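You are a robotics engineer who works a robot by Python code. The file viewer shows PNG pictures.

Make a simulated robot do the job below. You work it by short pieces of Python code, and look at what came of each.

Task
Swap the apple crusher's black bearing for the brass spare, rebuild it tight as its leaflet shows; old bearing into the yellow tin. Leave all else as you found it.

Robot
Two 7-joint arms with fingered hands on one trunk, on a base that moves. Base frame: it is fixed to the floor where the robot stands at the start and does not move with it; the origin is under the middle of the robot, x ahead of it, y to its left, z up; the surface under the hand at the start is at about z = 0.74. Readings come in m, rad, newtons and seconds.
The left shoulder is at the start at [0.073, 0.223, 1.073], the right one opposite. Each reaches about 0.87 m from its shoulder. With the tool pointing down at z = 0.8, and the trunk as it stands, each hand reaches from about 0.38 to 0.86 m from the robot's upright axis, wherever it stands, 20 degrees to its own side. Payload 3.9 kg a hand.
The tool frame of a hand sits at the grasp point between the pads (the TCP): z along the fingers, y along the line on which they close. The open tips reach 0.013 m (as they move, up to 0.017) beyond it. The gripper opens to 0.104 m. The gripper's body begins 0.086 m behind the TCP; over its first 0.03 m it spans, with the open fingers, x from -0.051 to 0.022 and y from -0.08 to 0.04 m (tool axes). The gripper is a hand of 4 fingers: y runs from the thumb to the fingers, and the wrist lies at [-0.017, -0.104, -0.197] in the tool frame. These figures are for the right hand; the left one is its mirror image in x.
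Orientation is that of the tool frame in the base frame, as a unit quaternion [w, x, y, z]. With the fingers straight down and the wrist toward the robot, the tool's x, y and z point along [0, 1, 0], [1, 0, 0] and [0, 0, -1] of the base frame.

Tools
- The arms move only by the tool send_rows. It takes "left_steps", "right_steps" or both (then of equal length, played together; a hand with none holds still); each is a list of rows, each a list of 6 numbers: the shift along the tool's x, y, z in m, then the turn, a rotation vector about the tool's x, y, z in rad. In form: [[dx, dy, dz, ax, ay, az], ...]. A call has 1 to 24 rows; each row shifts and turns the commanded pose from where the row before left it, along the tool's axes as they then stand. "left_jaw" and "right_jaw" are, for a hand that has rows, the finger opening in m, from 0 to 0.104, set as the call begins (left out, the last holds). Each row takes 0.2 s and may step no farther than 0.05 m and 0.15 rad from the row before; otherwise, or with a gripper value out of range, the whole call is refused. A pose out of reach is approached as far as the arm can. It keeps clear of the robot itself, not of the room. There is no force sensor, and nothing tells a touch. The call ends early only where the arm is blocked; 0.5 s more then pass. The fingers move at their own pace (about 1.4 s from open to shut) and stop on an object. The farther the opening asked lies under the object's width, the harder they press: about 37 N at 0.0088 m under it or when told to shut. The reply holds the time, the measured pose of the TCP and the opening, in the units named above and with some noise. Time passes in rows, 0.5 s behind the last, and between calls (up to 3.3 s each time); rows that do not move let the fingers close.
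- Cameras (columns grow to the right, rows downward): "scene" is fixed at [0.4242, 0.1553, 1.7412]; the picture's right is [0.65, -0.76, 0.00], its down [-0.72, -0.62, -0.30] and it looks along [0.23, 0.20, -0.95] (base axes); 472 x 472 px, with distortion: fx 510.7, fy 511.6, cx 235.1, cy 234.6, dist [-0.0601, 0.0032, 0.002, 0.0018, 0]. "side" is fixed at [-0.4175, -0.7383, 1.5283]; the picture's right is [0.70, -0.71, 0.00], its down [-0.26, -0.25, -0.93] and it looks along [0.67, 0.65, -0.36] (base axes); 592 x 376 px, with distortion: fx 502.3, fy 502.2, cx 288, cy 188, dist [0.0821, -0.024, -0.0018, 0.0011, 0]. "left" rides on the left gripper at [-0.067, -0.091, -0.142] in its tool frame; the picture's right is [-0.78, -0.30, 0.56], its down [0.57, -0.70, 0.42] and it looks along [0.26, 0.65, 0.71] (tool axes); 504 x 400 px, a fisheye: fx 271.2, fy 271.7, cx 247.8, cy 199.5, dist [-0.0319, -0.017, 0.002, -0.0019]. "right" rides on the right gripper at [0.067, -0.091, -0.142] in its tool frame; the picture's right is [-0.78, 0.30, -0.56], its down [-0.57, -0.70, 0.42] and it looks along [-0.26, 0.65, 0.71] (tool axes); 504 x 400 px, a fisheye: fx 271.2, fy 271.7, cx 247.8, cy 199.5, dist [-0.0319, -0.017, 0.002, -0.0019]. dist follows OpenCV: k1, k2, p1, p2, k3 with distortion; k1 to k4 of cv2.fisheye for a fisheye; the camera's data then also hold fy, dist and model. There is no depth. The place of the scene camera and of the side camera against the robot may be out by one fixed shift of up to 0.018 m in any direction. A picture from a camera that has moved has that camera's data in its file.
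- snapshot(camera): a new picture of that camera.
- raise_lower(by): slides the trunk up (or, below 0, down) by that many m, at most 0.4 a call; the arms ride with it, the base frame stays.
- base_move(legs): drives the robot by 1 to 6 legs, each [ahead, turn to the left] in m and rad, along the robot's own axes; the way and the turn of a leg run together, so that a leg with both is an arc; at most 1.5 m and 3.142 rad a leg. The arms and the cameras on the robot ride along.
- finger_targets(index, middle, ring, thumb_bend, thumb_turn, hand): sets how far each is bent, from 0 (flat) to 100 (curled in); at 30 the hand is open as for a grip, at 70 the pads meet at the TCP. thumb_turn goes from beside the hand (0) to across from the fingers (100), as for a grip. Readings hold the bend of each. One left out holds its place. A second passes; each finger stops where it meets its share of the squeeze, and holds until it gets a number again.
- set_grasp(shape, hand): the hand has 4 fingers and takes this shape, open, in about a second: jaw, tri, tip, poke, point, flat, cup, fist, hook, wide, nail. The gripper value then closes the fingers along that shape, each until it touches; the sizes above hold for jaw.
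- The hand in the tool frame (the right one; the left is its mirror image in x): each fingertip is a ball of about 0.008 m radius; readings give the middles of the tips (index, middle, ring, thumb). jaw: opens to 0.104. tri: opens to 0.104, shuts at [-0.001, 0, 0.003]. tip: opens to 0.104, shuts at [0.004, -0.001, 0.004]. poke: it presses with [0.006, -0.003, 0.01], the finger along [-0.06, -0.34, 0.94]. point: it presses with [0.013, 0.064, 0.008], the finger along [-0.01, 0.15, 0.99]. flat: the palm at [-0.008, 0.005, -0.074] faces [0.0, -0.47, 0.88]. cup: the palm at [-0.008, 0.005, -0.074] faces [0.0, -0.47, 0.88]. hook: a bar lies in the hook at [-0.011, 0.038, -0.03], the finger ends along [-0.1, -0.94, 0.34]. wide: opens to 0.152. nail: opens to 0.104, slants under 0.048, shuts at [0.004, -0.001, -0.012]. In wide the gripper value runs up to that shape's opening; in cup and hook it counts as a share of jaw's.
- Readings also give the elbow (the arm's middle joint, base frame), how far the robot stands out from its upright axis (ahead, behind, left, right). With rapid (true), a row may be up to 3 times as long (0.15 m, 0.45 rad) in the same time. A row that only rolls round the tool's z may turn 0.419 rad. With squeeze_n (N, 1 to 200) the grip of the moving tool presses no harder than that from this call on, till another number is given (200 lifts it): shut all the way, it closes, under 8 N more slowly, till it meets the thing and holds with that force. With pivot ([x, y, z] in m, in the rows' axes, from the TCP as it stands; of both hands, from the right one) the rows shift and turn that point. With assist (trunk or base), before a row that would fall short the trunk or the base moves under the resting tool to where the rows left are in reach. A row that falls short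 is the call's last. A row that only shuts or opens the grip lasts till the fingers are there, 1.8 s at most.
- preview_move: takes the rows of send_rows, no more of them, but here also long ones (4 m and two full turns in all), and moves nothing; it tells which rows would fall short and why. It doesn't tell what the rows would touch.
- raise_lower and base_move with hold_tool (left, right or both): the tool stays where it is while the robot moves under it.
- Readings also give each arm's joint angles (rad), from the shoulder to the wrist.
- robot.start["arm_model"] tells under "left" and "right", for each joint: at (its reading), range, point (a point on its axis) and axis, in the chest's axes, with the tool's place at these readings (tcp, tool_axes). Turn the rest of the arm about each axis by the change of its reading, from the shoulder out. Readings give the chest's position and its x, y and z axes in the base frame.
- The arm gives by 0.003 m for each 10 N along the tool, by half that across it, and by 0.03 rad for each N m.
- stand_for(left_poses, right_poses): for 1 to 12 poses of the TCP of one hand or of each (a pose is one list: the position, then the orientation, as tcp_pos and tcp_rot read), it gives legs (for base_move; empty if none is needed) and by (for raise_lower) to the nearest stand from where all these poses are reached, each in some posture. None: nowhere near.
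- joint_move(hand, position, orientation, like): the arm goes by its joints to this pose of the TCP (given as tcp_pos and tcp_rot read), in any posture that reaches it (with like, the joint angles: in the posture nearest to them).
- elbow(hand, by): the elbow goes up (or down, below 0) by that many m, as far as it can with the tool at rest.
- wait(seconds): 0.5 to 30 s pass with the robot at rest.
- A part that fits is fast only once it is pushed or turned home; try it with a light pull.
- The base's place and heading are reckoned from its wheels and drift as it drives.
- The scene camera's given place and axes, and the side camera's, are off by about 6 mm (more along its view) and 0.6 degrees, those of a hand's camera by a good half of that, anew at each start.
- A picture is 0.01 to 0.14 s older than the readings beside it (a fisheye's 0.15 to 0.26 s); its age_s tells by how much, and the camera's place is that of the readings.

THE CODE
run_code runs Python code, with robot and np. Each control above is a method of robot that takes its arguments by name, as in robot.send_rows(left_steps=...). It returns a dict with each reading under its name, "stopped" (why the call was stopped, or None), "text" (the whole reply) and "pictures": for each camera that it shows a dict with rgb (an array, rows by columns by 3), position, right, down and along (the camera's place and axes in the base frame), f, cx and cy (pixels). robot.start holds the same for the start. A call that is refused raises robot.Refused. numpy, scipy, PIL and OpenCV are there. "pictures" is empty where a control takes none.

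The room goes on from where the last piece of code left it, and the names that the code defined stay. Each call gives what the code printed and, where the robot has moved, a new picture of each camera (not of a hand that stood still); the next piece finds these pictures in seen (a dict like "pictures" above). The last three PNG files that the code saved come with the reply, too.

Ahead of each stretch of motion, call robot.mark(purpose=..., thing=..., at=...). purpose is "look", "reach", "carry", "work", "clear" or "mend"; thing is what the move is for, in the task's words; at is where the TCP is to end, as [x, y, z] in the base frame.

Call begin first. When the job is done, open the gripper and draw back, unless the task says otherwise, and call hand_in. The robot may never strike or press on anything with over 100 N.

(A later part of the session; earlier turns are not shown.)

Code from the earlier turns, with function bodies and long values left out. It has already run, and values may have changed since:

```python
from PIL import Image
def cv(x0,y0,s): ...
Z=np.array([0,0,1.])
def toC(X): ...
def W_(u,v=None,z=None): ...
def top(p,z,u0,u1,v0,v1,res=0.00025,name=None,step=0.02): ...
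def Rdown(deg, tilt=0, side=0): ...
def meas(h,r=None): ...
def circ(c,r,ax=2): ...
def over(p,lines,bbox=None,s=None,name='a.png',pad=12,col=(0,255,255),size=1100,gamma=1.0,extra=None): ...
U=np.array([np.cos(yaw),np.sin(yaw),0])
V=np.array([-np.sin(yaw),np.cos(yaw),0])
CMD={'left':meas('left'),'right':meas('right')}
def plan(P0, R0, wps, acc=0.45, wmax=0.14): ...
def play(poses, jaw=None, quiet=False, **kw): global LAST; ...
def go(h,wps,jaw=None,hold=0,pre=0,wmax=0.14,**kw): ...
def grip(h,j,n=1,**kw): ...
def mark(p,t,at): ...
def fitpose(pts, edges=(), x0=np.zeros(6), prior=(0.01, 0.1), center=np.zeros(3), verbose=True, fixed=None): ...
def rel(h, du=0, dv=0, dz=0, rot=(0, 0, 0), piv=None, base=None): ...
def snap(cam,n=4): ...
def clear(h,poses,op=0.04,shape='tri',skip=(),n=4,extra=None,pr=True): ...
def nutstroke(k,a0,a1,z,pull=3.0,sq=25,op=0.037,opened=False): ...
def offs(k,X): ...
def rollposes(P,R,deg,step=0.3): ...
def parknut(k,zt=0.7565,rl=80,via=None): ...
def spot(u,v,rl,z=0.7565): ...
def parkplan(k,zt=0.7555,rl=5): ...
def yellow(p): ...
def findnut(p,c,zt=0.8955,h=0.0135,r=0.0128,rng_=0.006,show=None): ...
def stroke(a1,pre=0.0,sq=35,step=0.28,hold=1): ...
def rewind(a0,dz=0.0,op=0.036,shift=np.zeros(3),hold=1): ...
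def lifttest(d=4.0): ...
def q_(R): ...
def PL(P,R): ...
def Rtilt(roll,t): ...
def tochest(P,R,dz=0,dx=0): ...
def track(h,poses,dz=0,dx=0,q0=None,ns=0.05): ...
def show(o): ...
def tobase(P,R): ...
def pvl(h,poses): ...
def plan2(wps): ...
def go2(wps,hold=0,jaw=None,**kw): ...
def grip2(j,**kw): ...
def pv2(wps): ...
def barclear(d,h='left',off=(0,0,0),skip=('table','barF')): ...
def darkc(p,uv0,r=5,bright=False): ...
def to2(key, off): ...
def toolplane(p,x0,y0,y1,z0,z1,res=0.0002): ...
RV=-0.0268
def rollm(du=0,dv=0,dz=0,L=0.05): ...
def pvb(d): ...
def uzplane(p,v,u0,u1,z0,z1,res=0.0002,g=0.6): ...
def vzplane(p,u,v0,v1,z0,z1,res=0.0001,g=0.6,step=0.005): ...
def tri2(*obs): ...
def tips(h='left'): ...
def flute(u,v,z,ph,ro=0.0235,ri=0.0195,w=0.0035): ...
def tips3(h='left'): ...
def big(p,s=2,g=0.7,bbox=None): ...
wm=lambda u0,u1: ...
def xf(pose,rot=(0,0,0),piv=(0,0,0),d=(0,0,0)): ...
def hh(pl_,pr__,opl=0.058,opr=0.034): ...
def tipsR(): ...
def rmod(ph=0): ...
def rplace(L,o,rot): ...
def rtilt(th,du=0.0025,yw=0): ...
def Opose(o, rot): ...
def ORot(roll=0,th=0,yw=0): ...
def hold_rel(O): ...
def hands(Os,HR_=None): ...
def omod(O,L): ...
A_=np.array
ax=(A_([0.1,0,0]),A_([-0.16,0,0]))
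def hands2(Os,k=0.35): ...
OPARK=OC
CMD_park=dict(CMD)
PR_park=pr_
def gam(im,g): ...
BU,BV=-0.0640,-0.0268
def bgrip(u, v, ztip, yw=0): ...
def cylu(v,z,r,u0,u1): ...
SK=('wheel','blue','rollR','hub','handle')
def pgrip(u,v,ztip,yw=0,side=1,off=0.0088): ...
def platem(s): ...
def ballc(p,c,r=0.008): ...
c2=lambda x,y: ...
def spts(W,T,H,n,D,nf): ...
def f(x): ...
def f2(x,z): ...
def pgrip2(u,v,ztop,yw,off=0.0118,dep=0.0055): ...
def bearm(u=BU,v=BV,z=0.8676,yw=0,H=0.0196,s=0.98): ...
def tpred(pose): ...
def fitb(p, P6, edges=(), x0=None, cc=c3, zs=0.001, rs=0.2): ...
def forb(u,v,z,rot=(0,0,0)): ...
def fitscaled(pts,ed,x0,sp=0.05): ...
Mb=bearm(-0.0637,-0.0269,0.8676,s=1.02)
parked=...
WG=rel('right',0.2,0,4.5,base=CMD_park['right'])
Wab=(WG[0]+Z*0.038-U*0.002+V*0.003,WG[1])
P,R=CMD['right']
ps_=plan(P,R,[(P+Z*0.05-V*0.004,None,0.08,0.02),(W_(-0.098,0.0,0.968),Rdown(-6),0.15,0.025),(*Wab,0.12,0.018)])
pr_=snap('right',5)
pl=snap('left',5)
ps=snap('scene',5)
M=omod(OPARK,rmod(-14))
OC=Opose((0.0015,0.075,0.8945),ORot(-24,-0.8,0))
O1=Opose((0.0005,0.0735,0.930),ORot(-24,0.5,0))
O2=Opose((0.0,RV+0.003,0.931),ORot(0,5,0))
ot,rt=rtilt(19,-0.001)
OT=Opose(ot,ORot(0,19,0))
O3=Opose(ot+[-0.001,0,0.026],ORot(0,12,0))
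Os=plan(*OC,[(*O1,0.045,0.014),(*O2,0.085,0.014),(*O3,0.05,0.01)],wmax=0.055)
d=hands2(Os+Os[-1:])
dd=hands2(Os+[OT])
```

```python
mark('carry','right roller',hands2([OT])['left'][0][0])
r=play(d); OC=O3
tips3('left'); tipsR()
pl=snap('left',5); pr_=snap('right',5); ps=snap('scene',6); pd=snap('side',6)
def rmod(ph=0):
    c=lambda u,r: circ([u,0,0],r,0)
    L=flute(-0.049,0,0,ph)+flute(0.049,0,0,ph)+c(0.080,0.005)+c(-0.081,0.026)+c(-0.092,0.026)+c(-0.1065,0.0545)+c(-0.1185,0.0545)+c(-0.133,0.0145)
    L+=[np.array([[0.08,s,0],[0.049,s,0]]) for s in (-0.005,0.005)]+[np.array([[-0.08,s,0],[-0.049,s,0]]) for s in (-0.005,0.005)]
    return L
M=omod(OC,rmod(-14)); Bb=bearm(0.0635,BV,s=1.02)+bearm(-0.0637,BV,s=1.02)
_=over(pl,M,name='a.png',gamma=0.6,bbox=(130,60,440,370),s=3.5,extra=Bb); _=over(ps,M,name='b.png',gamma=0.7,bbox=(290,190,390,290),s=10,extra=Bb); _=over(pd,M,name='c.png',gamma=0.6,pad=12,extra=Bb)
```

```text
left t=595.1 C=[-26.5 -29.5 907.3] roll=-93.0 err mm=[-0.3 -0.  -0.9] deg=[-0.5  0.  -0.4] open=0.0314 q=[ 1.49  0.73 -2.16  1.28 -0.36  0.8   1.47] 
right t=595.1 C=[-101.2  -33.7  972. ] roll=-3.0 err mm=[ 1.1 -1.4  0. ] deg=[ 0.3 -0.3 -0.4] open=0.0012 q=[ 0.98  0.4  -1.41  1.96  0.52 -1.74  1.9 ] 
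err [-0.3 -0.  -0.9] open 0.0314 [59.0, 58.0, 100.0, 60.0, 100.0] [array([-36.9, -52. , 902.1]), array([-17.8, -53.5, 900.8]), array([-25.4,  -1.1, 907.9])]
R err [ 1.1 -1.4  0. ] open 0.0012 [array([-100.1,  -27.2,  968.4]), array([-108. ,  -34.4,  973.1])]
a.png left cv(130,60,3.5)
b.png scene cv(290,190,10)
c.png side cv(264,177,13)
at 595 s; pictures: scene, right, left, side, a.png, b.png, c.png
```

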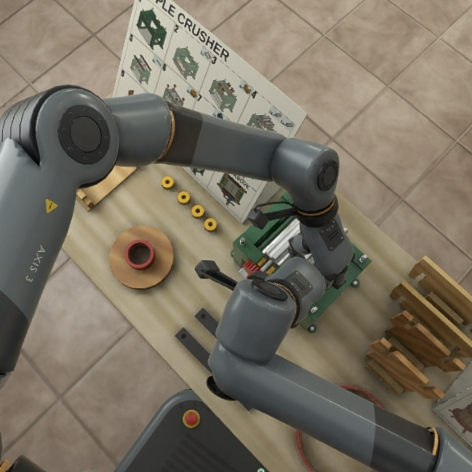

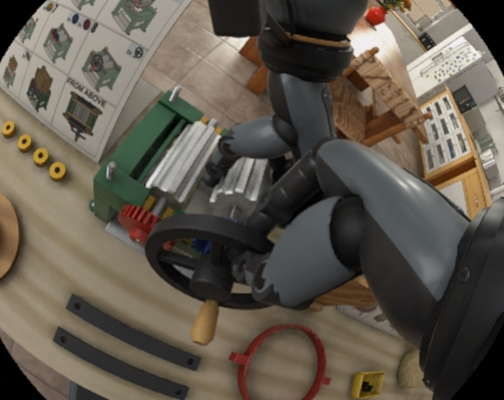

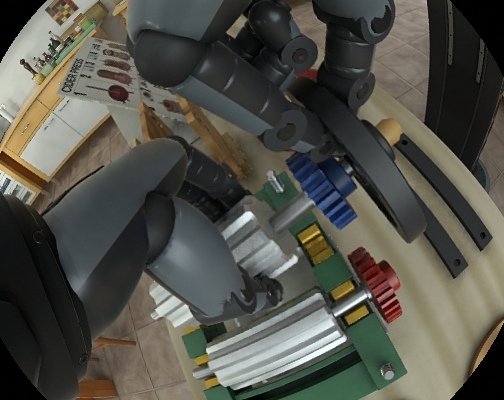

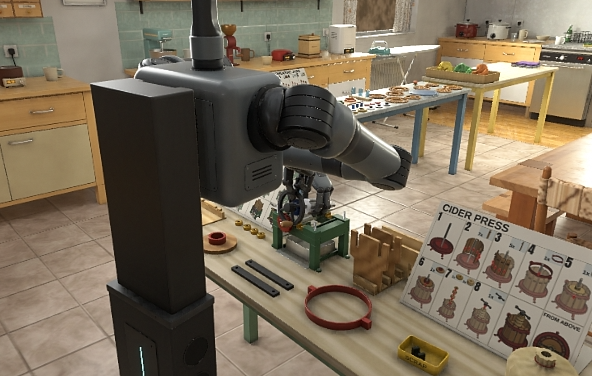

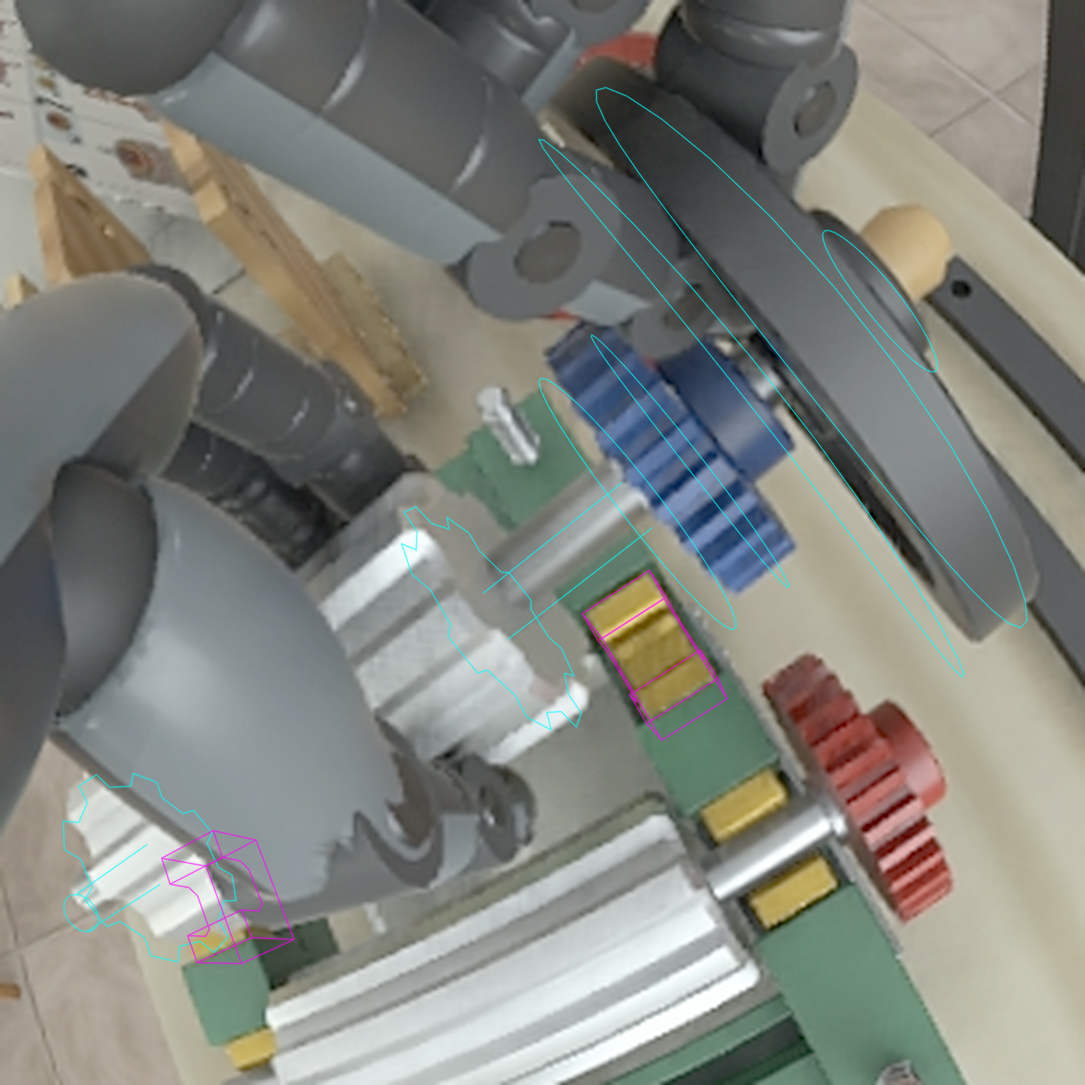

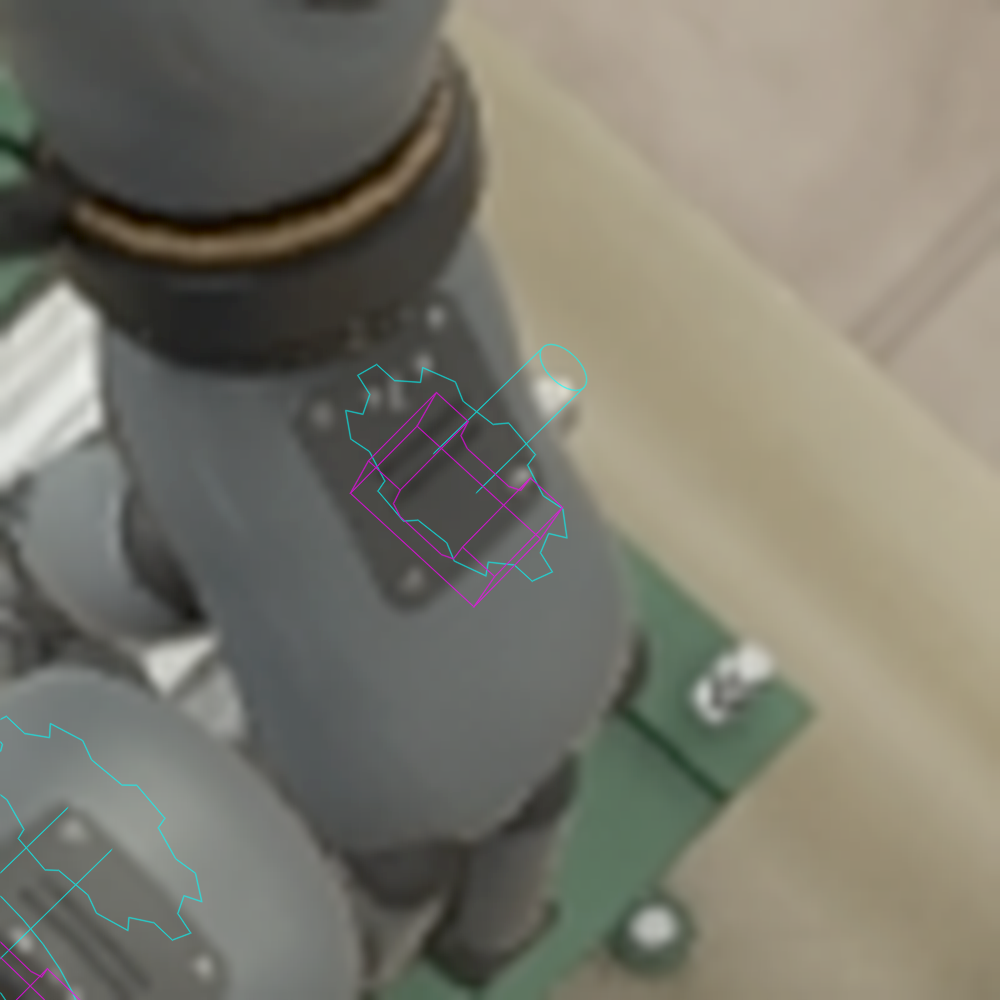

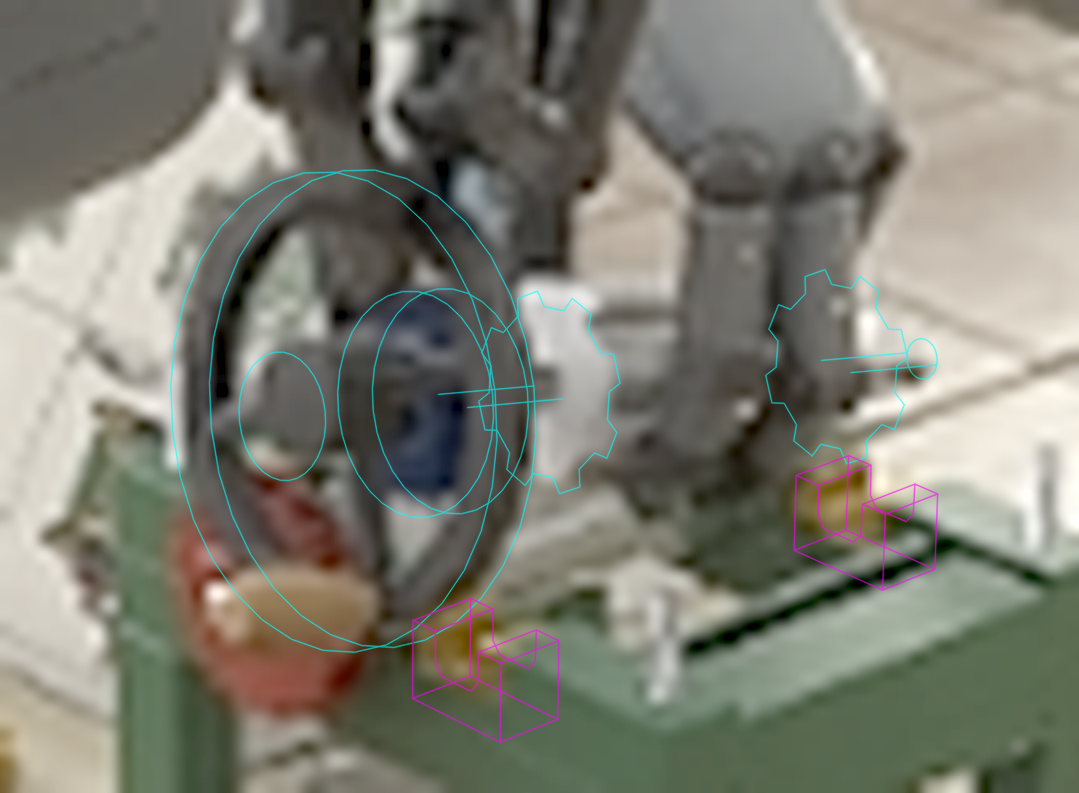

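```python
cl=cv(130,60,3.5); cs=cv(290,190,10); cd=cv(264,177,13)
pts=[(pl,cl(505,580),A_([-0.049,0,0])),(pl,cl(85,905),A_([0.080,0,0])),(ps,cs(556,400),A_([0.080,0,0])),(pd,cd(918,362),A_([0.080,0,0])),(pd,cd(293,400),A_([-0.133,0,0]))]
ed=[(pl,cl(763,378),*ax),(pl,cl(625,490),*ax),(pd,cd(540,378),*ax)]
o,Q=fitpose(pts,ed,x0=A_([0,0,0,0,0.21,0]),center=toC(OC[0]),prior=(0.01,A_([1e-4,0.1,0.1])))
Of=Opose(o,Q); M=omod(Of,rmod(-14))
for u in (0.08,0.064,-0.064,-0.112): print(u,((o+Q@A_([u,0,0]))*1000).round(1))
_=over(pl,M,name='a.png',gamma=0.6,bbox=(130,60,440,370),s=3.5,extra=Bb); _=over(pr_,M,name='b.png',gamma=0.6,pad=25,extra=Bb)
```

```text
pos [ -1.5 -28.4 916.2] rot deg [ 0.   12.49  0.3 ] sd [0.2 0.3 0.5] [0.  0.2 0.2] res [ 0.4  1.4  0.2 -1.4 -0.4 -1.4 -0.5 -0.5 -1.6  0.5 -1.  -0.2 -0.5]
0.08 [ 76.6 -28.  898.9]
0.064 [ 61.  -28.1 902.4]
-0.064 [-64.  -28.7 930.1]
-0.112 [-110.9  -29.   940.5]
a.png left cv(130,60,3.5)
b.png right cv(116,104,4)
at 595 s; pictures: a.png, b.png
```

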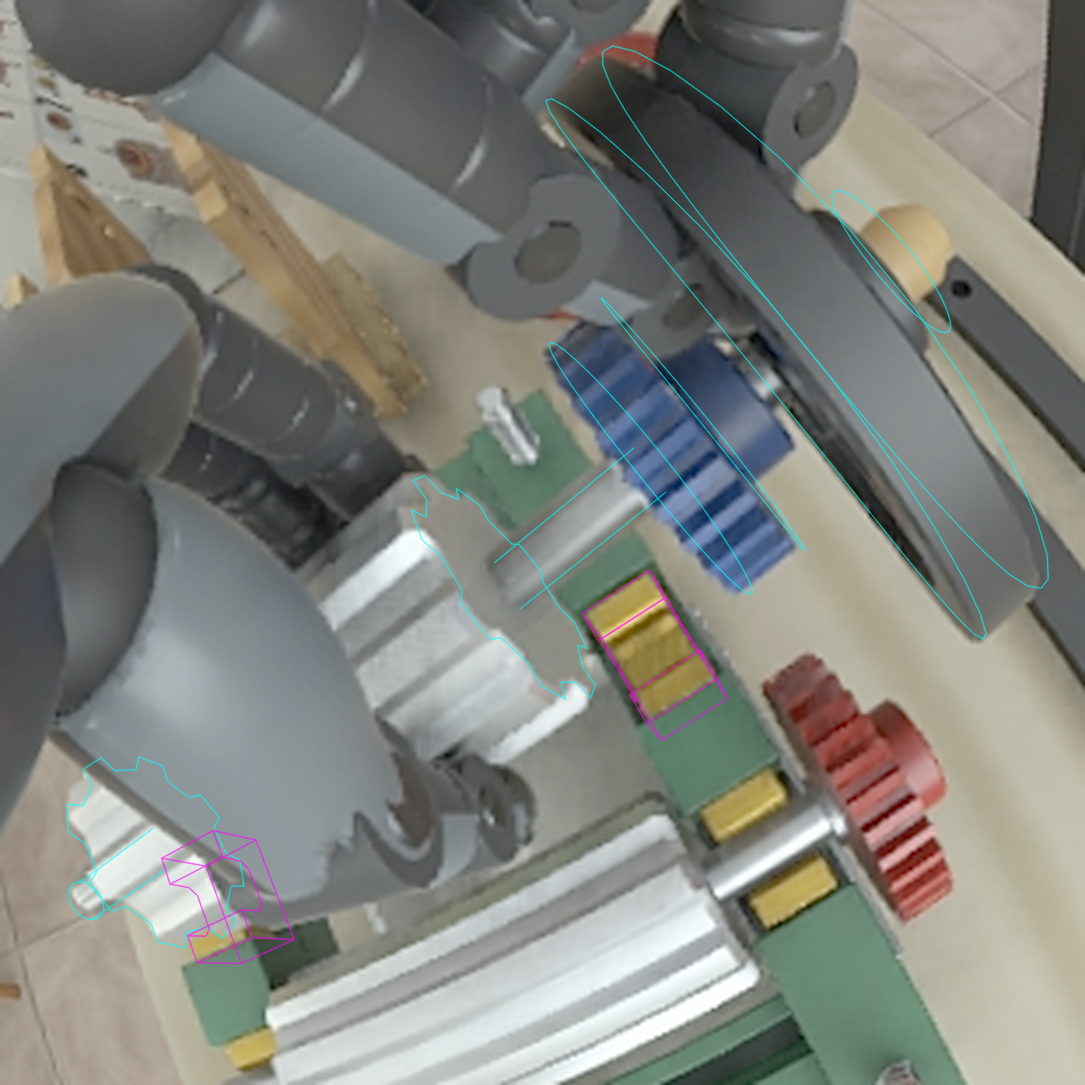

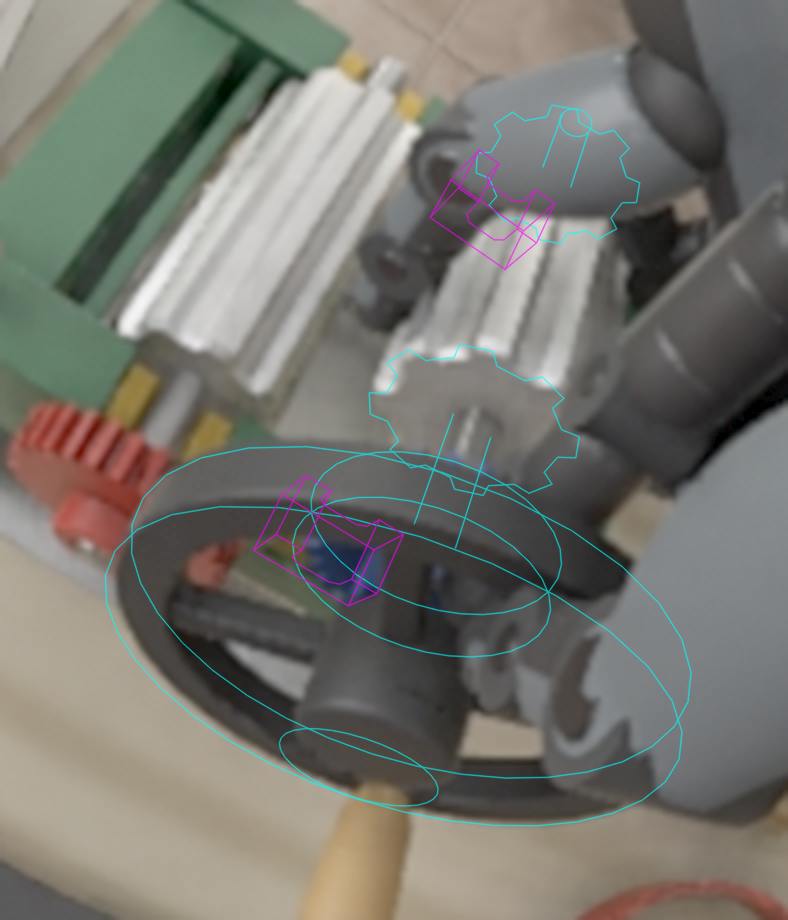

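```python
OC=Opose((0.0,-0.0285,0.9152),ORot(0,12.3,0.3)); HR=hold_rel(OC)
Oa=Opose(ot+[-0.0015,0,0.016],ORot(0,16.5,0)); Ob=Opose(ot+[0,0,0.002],ORot(0,19,0))
Os=plan(*OC,[(*Oa,0.035,0.005),(*Ob,0.018)],wmax=0.04)
d=hands(Os+Os[-1:]); r=play(d); OC=Ob
tips3('left'); tipsR()
pl=snap('left',5); pr_=snap('right',5); pd=snap('side',6)
M=omod(OC,rmod(-14))
_=over(pl,M,name='a.png',gamma=0.6,bbox=(130,150,380,400),s=4.3,extra=Bb); _=over(pd,M,name='c.png',gamma=0.6,pad=12,extra=Bb)
Image.fromarray(big(pl,10,0.6,(135,275,225,365))).save('b.png')
```

```text
left t=596.9 C=[-23.7 -27.4 884.5] roll=-94.0 err mm=[-1.2  0.2 -0.5] deg=[-0.5 -0.1 -0.3] open=0.0310 q=[ 1.41  0.6  -2.17  1.05 -0.3   0.97  1.46] 
right t=596.9 C=[-89.  -31.3 957. ] roll=-3.3 err mm=[ 1.7 -1.2 -0.2] deg=[-0.1 -0.3 -0.2] open=0.0012 q=[ 0.96  0.39 -1.35  1.87  0.62 -1.68  1.82] 
err [-1.2  0.2 -0.5] open 0.031 [59.0, 58.0, 100.0, 60.0, 100.0] [array([-34.7, -49.9, 880.5]), array([-15.9, -51.5, 877.1]), array([-22.4,   1. , 885. ])]
R err [ 1.7 -1.2 -0.2] open 0.0012 [array([-88.2, -24.9, 953.2]), array([-95.5, -31.9, 958.9])]
a.png left cv(130,150,4.3)
c.png side cv(265,180,13)
at 597 s; pictures: scene, right, left, side, a.png, c.png, b.png
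```

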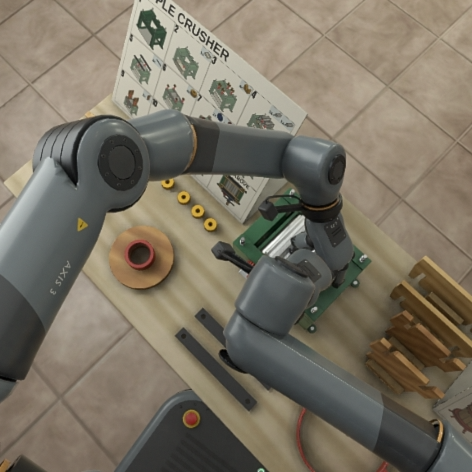

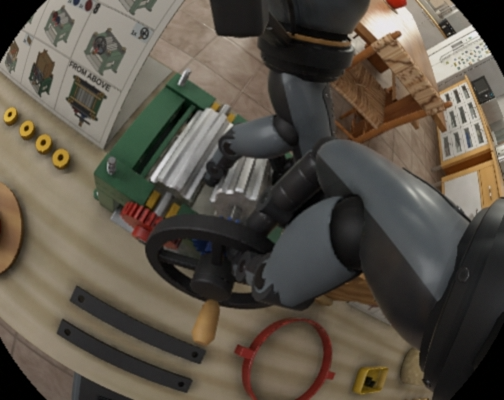

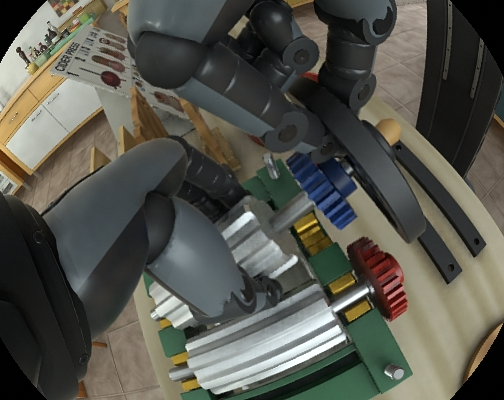

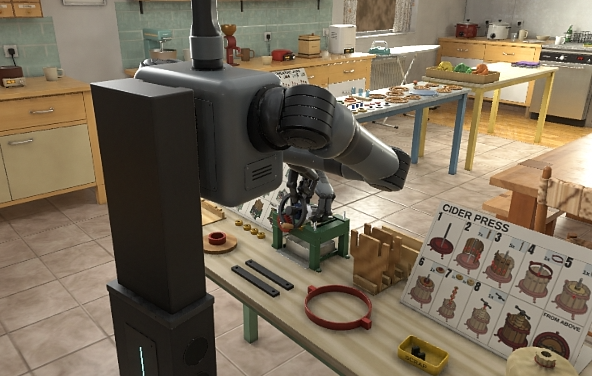

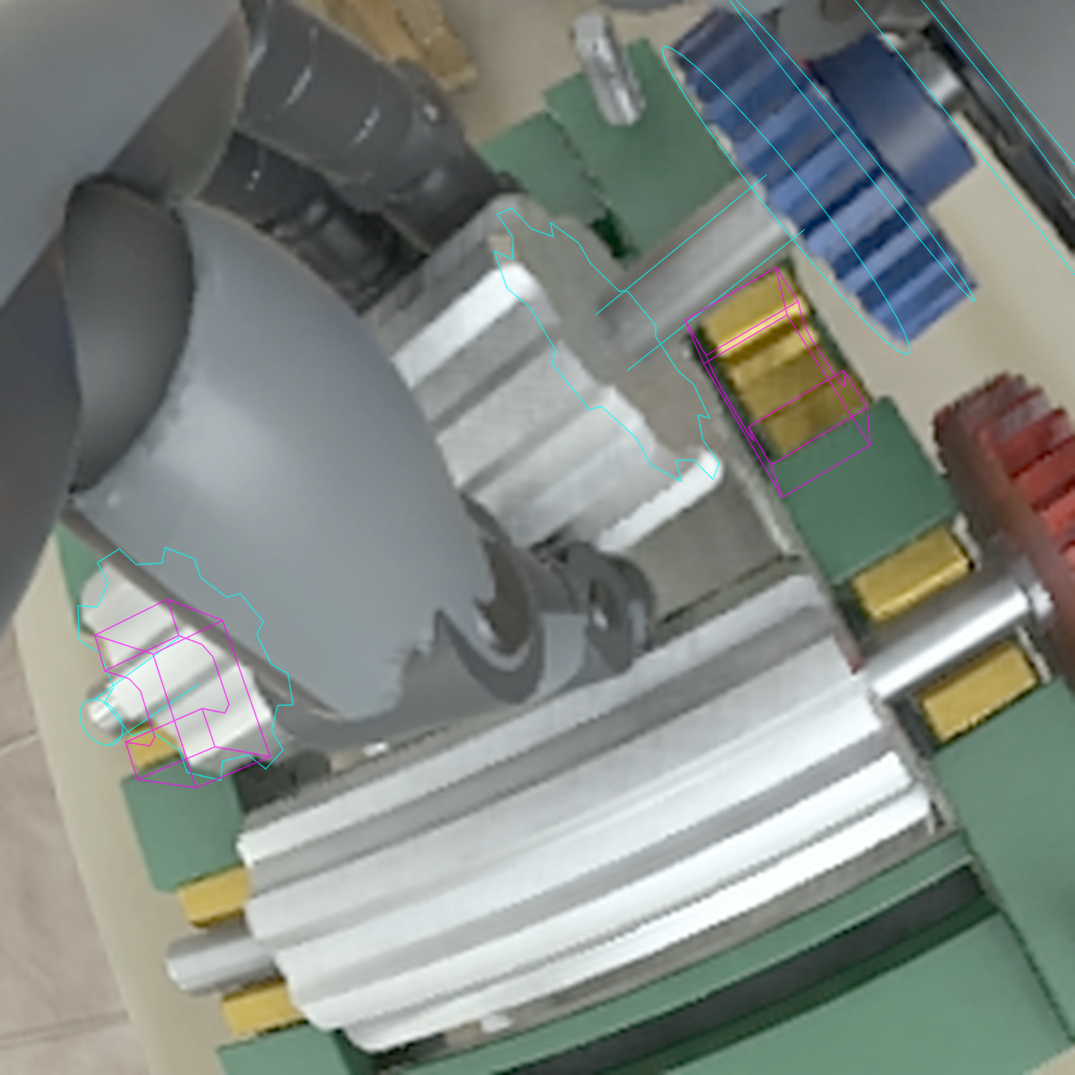

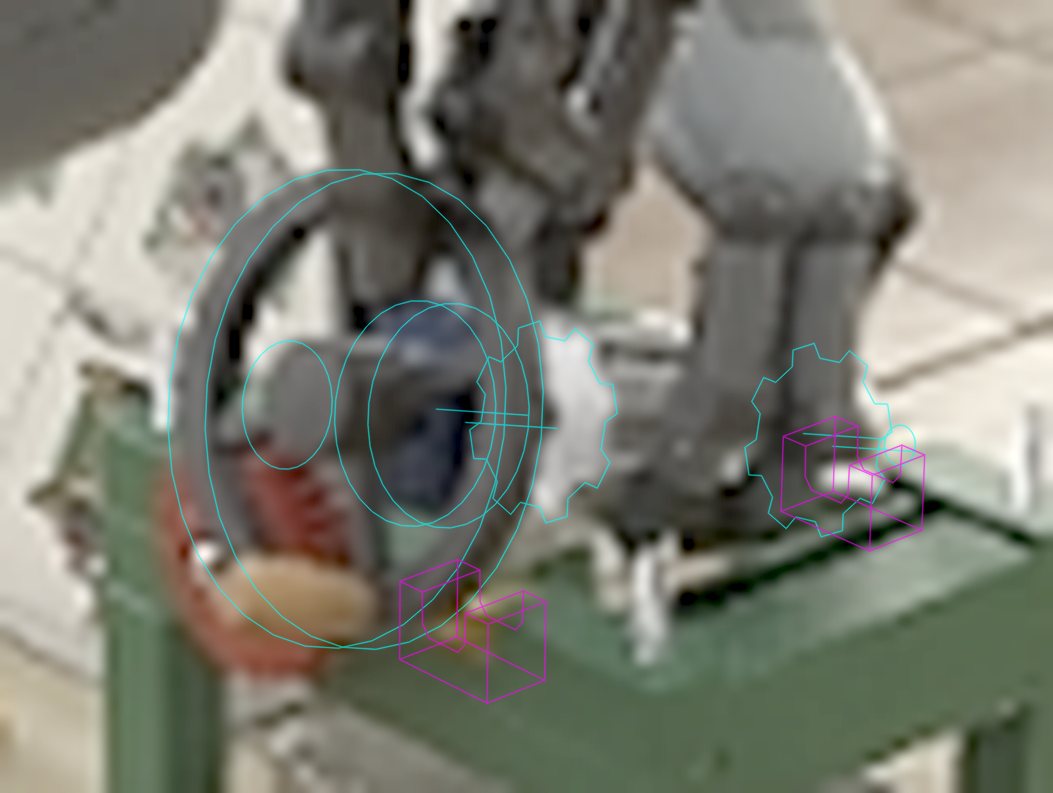

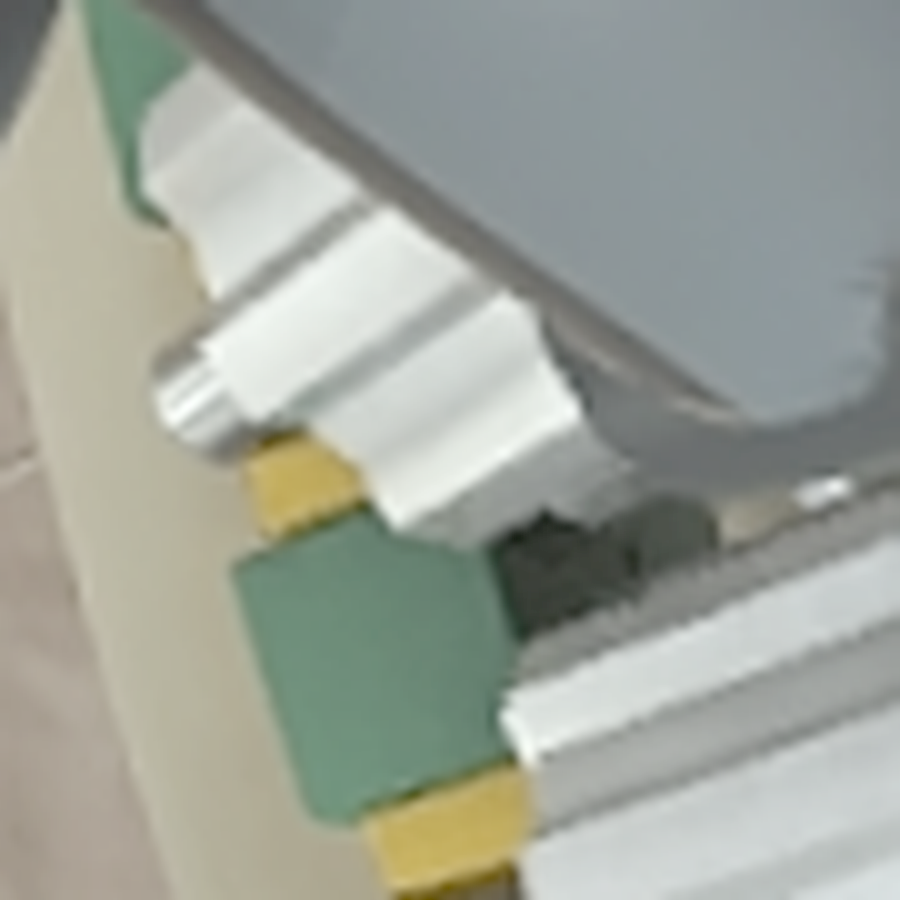

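```python
Ob2=Opose(ot+[0,0,-0.0005],ORot(0,19.3,0))
d=hands([Ob2]); r=play(d,quiet=True); OC=Ob2
P,R=CMD['left']; Lup=(P-R[:,2]*0.03+Z*0.012,R)
mark('clear','right roller',Lup[0])
pL=[(P,R),(P+Z*0.001-V*0.001,R)]+plan(P+Z*0.001-V*0.001,R,[(*Lup,0.05)])
r=play({'left':pL},{'left':0.052})
tips3('left'); tipsR()
pl=snap('left',5); pr_=snap('right',5); pd=snap('side',6)
M=omod(OC,rmod(-14))
_=over(pl,M,name='a.png',gamma=0.6,bbox=(130,100,420,390),s=3.7,extra=Bb); _=over(pd,M,name='c.png',gamma=0.6,pad=12,extra=Bb);  _=over(pr_,M,name='b.png',gamma=0.6,pad=25,extra=Bb)
```

```text
left t=600.2 C=[-12.9 -32.3 922.2] roll=-93.8 err mm=[ 1.8 -0.8 -1.2] deg=[-0.2  0.1 -0.1] open=0.0522 q=[ 1.51  0.62 -2.2   1.1  -0.26  1.    1.49] 
err [ 1.8 -0.8 -1.2] open 0.0522 [50.0, 50.0, 95.0, 50.0, 100.0] [array([-26. , -65.2, 917.3]), array([ -5.6, -65.5, 911.9]), array([-11.5,   2.6, 922.6])]
R err [-0.9 -0.4 -3.8] open 0.0003 [array([-89.1, -22.8, 947.8]), array([-97.1, -30.1, 953.3])]
a.png left cv(130,100,3.7)
c.png side cv(265,181,13)
b.png right cv(120,102,4)
at 600 s; pictures: scene, right, left, side, a.png, c.png, b.png
```

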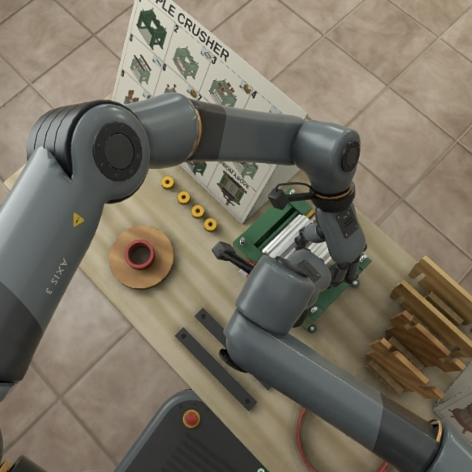

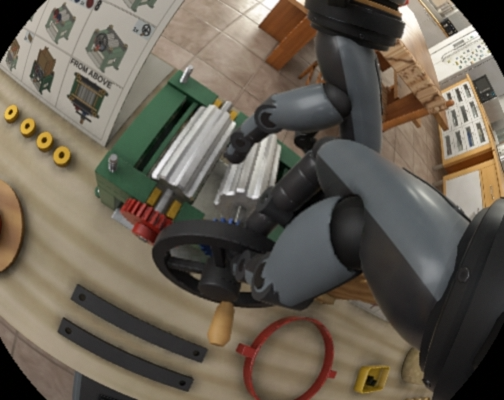

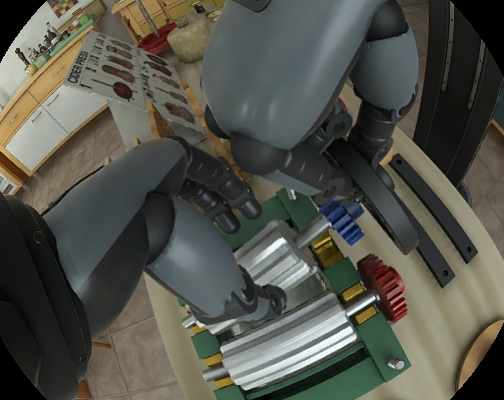

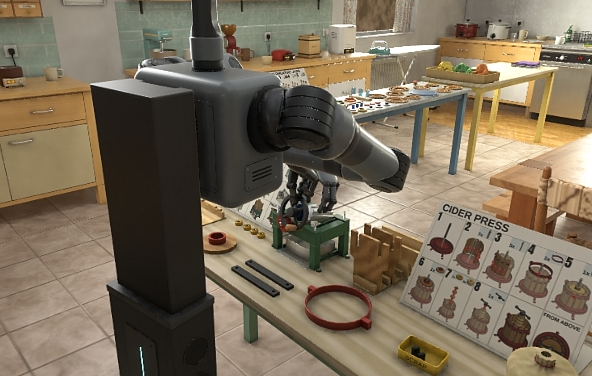

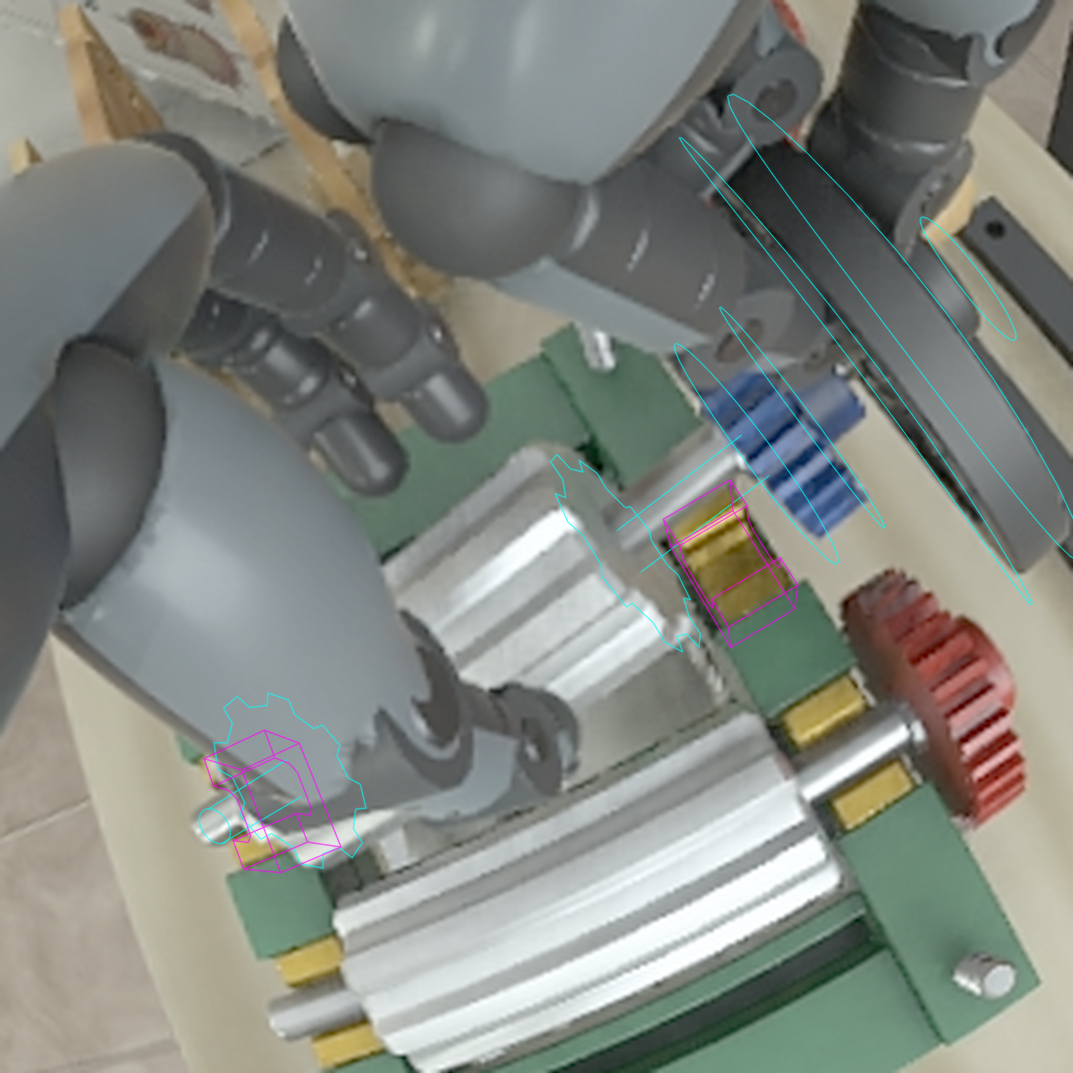

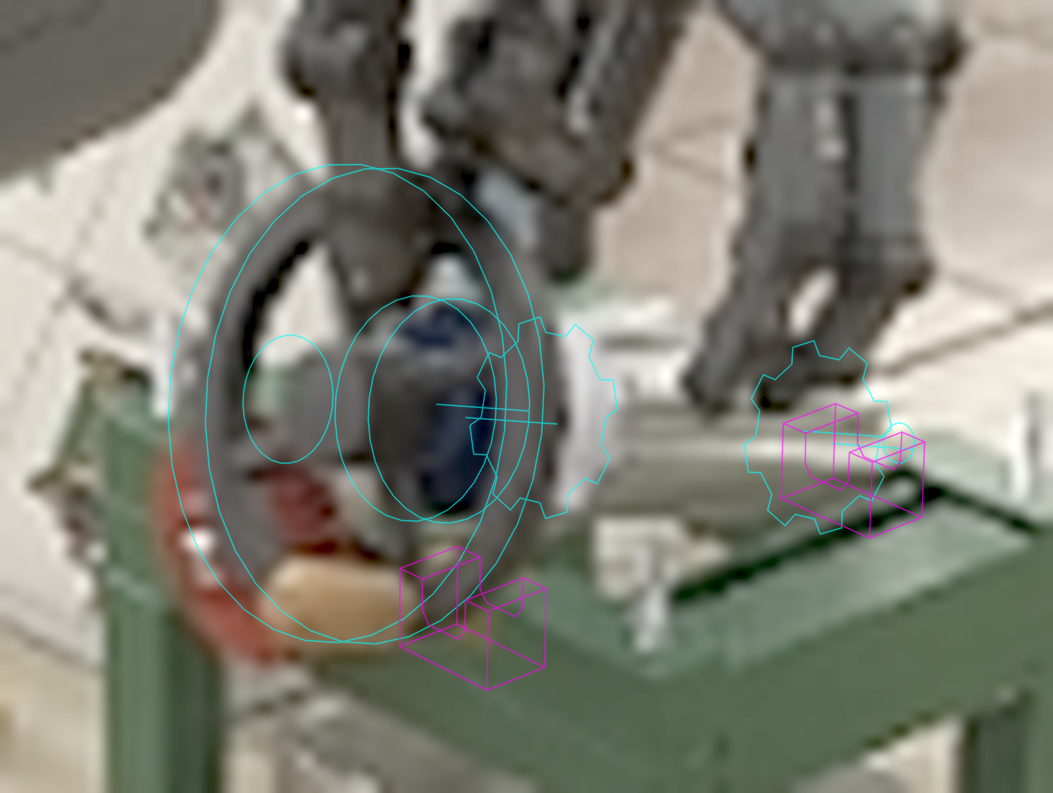

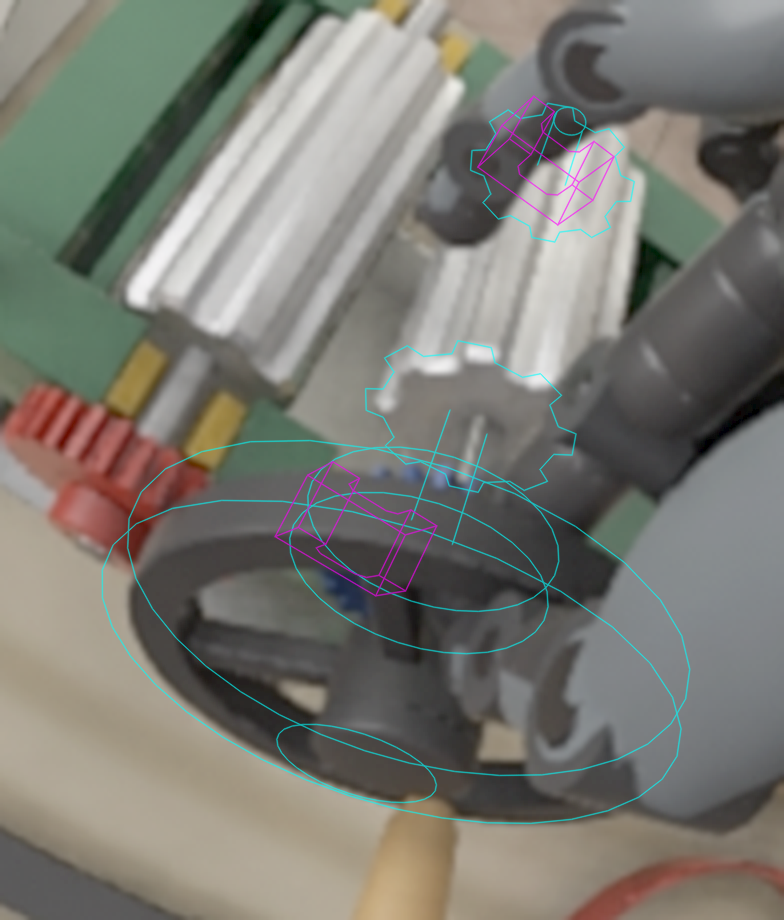

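```python
cl=cv(130,100,3.7); cd=cv(265,181,13); cr=cv(120,102,4)
pts=[(pl,cl(625,530),A_([-0.049,0,0])),(pl,cl(208,825),A_([0.080,0,0])),(pd,cd(320,410),A_([-0.131,0,0])),(pr_,cr(385,762),A_([-0.131,0,0]))]
ed=[(pl,cl(738,457),*ax),(pr_,cr(474,440),*ax)]
o,Q=fitpose(pts,ed,x0=A_([0,0,0,0,0.31,0]),center=toC(OC[0]),prior=(A_([0.003,0.003,0.002]),A_([1e-4,0.1,0.1])))
Of=Opose(o,Q); M=omod(Of,rmod(-14))
for u in (0.08,0.07,-0.064,-0.112): print(u,((o+Q@A_([u,0,0]))*1000).round(1))
_=over(pl,M,name='a.png',gamma=0.6,bbox=(130,100,420,390),s=3.7,extra=Bb); _=over(pr_,M,name='b.png',gamma=0.6,pad=25,extra=Bb)
print(toC(CMD['right'][0]),toC(meas('right')[0]))
```

```text
pos [  4.2 -28.1 888.6] rot deg [ 0.   19.13  1.08] sd [0.2 0.3 0.7] [0.  0.2 0.2] res [-0.8  2.1  0.6  0.1 -1.3 -1.  -1.4  1.1 -2.2 -0.5]
0.08 [ 79.8 -26.7 862.4]
0.07 [ 70.3 -26.8 865.6]
-0.064 [-56.2 -29.3 909.6]
-0.112 [-101.6  -30.2  925.3]
a.png left cv(130,100,3.7)
b.png right cv(123,101,4)
[-0.0903 -0.0301  0.9552] [-0.0912 -0.0305  0.9514]
at 600 s; pictures: a.png, b.png
```

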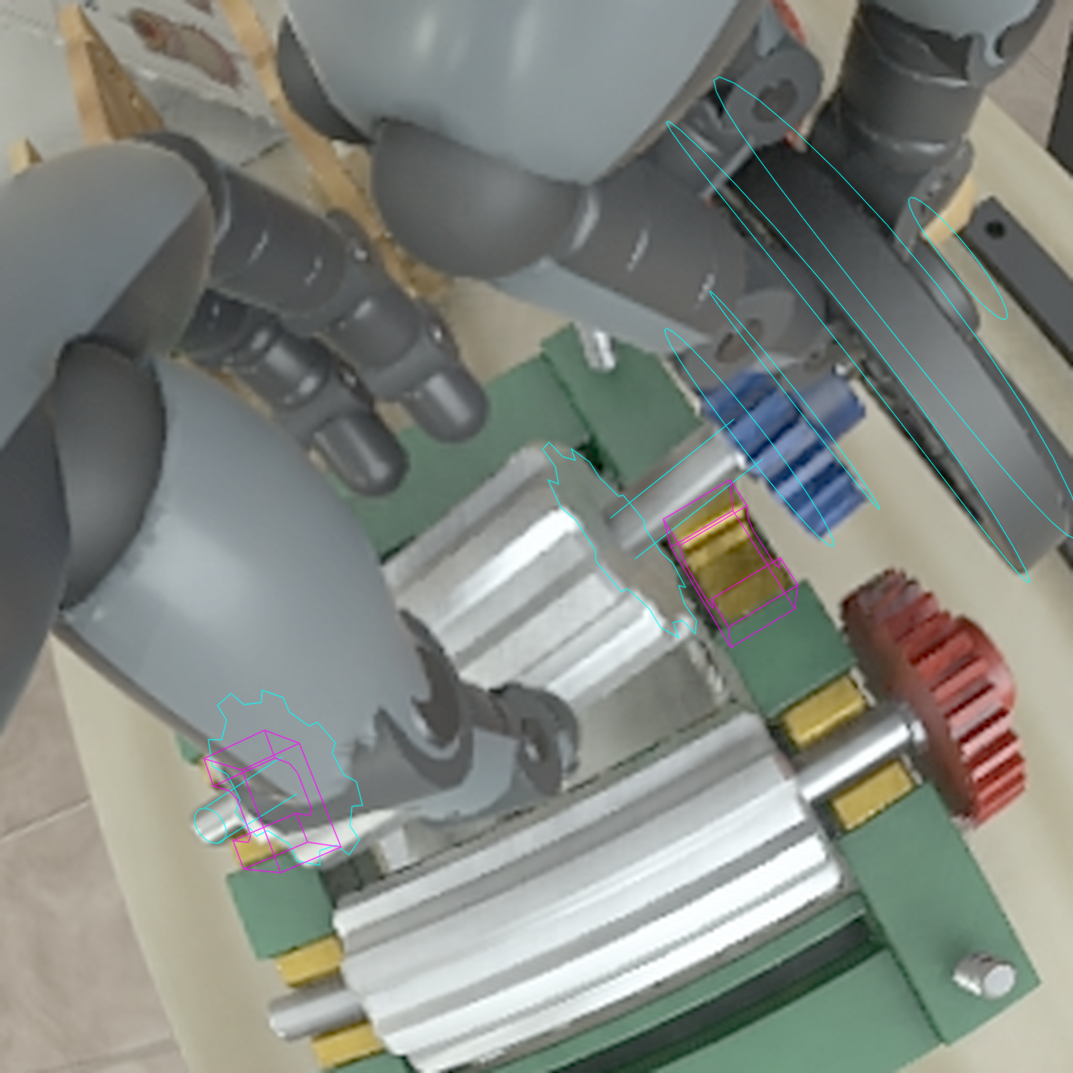

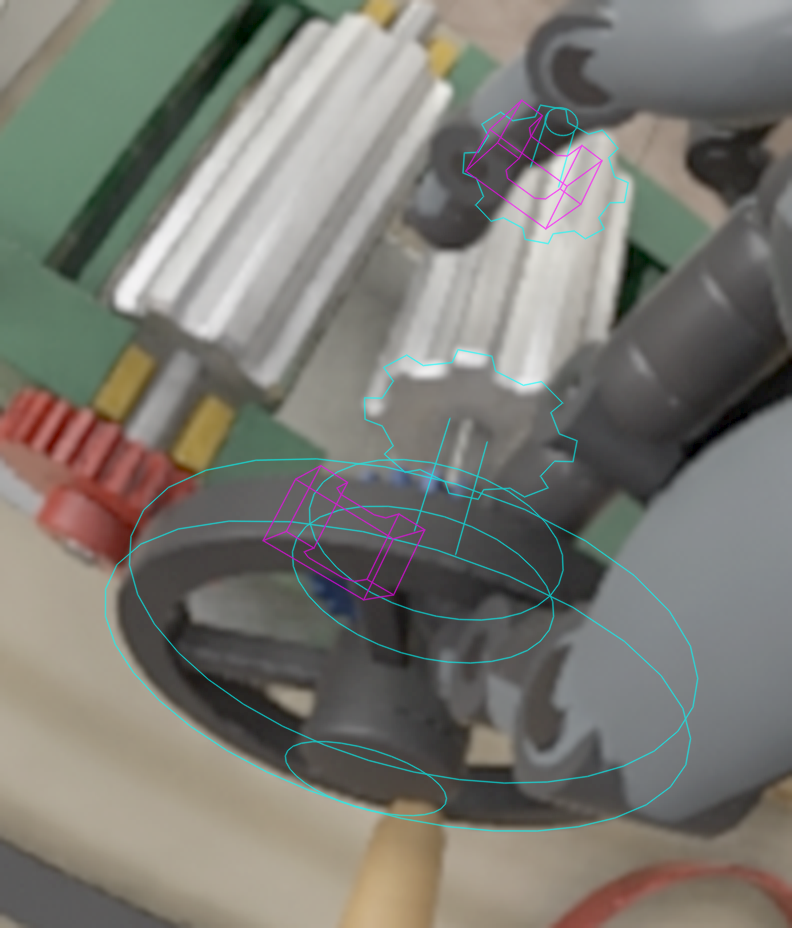

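```python
W17=CMD['right']; PV2=(0.072,RV,0.858)
def wpose(dth,yw=-1.3,dv=0): 
    p=xf(W17,(0,dth,0),PV2); return xf(p,(0,0,yw),PV2,d=(0,dv,0))
mark('work','right roller (front journal into the brass bearing)',wpose(-18.5)[0])
pT=[wpose(t,-1.3*min(1,-t/7)) for t in (-0.6,-2.2,-4.4,-6.8,-9,-10.6,-11.4,-11.4)]
r=play({'right':pT})
tipsR()
pl=snap('left',6); pr_=snap('right',6); pd=snap('side',6)
o_,rv_=rtilt(6,0.0005); OC=Opose(o_,ORot(0,6,0)); M=omod(OC,rmod(-14))
_=over(pl,M,name='a.png',gamma=0.6,bbox=(250,150,430,330),s=6,extra=Bb); _=over(pr_,M,name='b.png',gamma=0.6,pad=25,extra=Bb); _=over(pd,M,name='c.png',gamma=0.6,pad=12,extra=Bb)
```

```text
right t=602.1 C=[-106.   -26.1  920.2] roll=-4.5 err mm=[ 0.4 -0.1 -1. ] deg=[ 0.  -0.1 -0.2] open=0.0002 q=[ 0.94  0.33 -1.53  1.85  0.38 -1.69  1.98] 
R err [ 0.4 -0.1 -1. ] open 0.0002 [array([-102.9,  -18.5,  917.2]), array([-112.1,  -25.6,  920.9])]
a.png left cv(250,150,6)
b.png right cv(122,104,4)
c.png side cv(264,194,13)
at 602 s; pictures: scene, right, side, a.png, b.png, c.png
```

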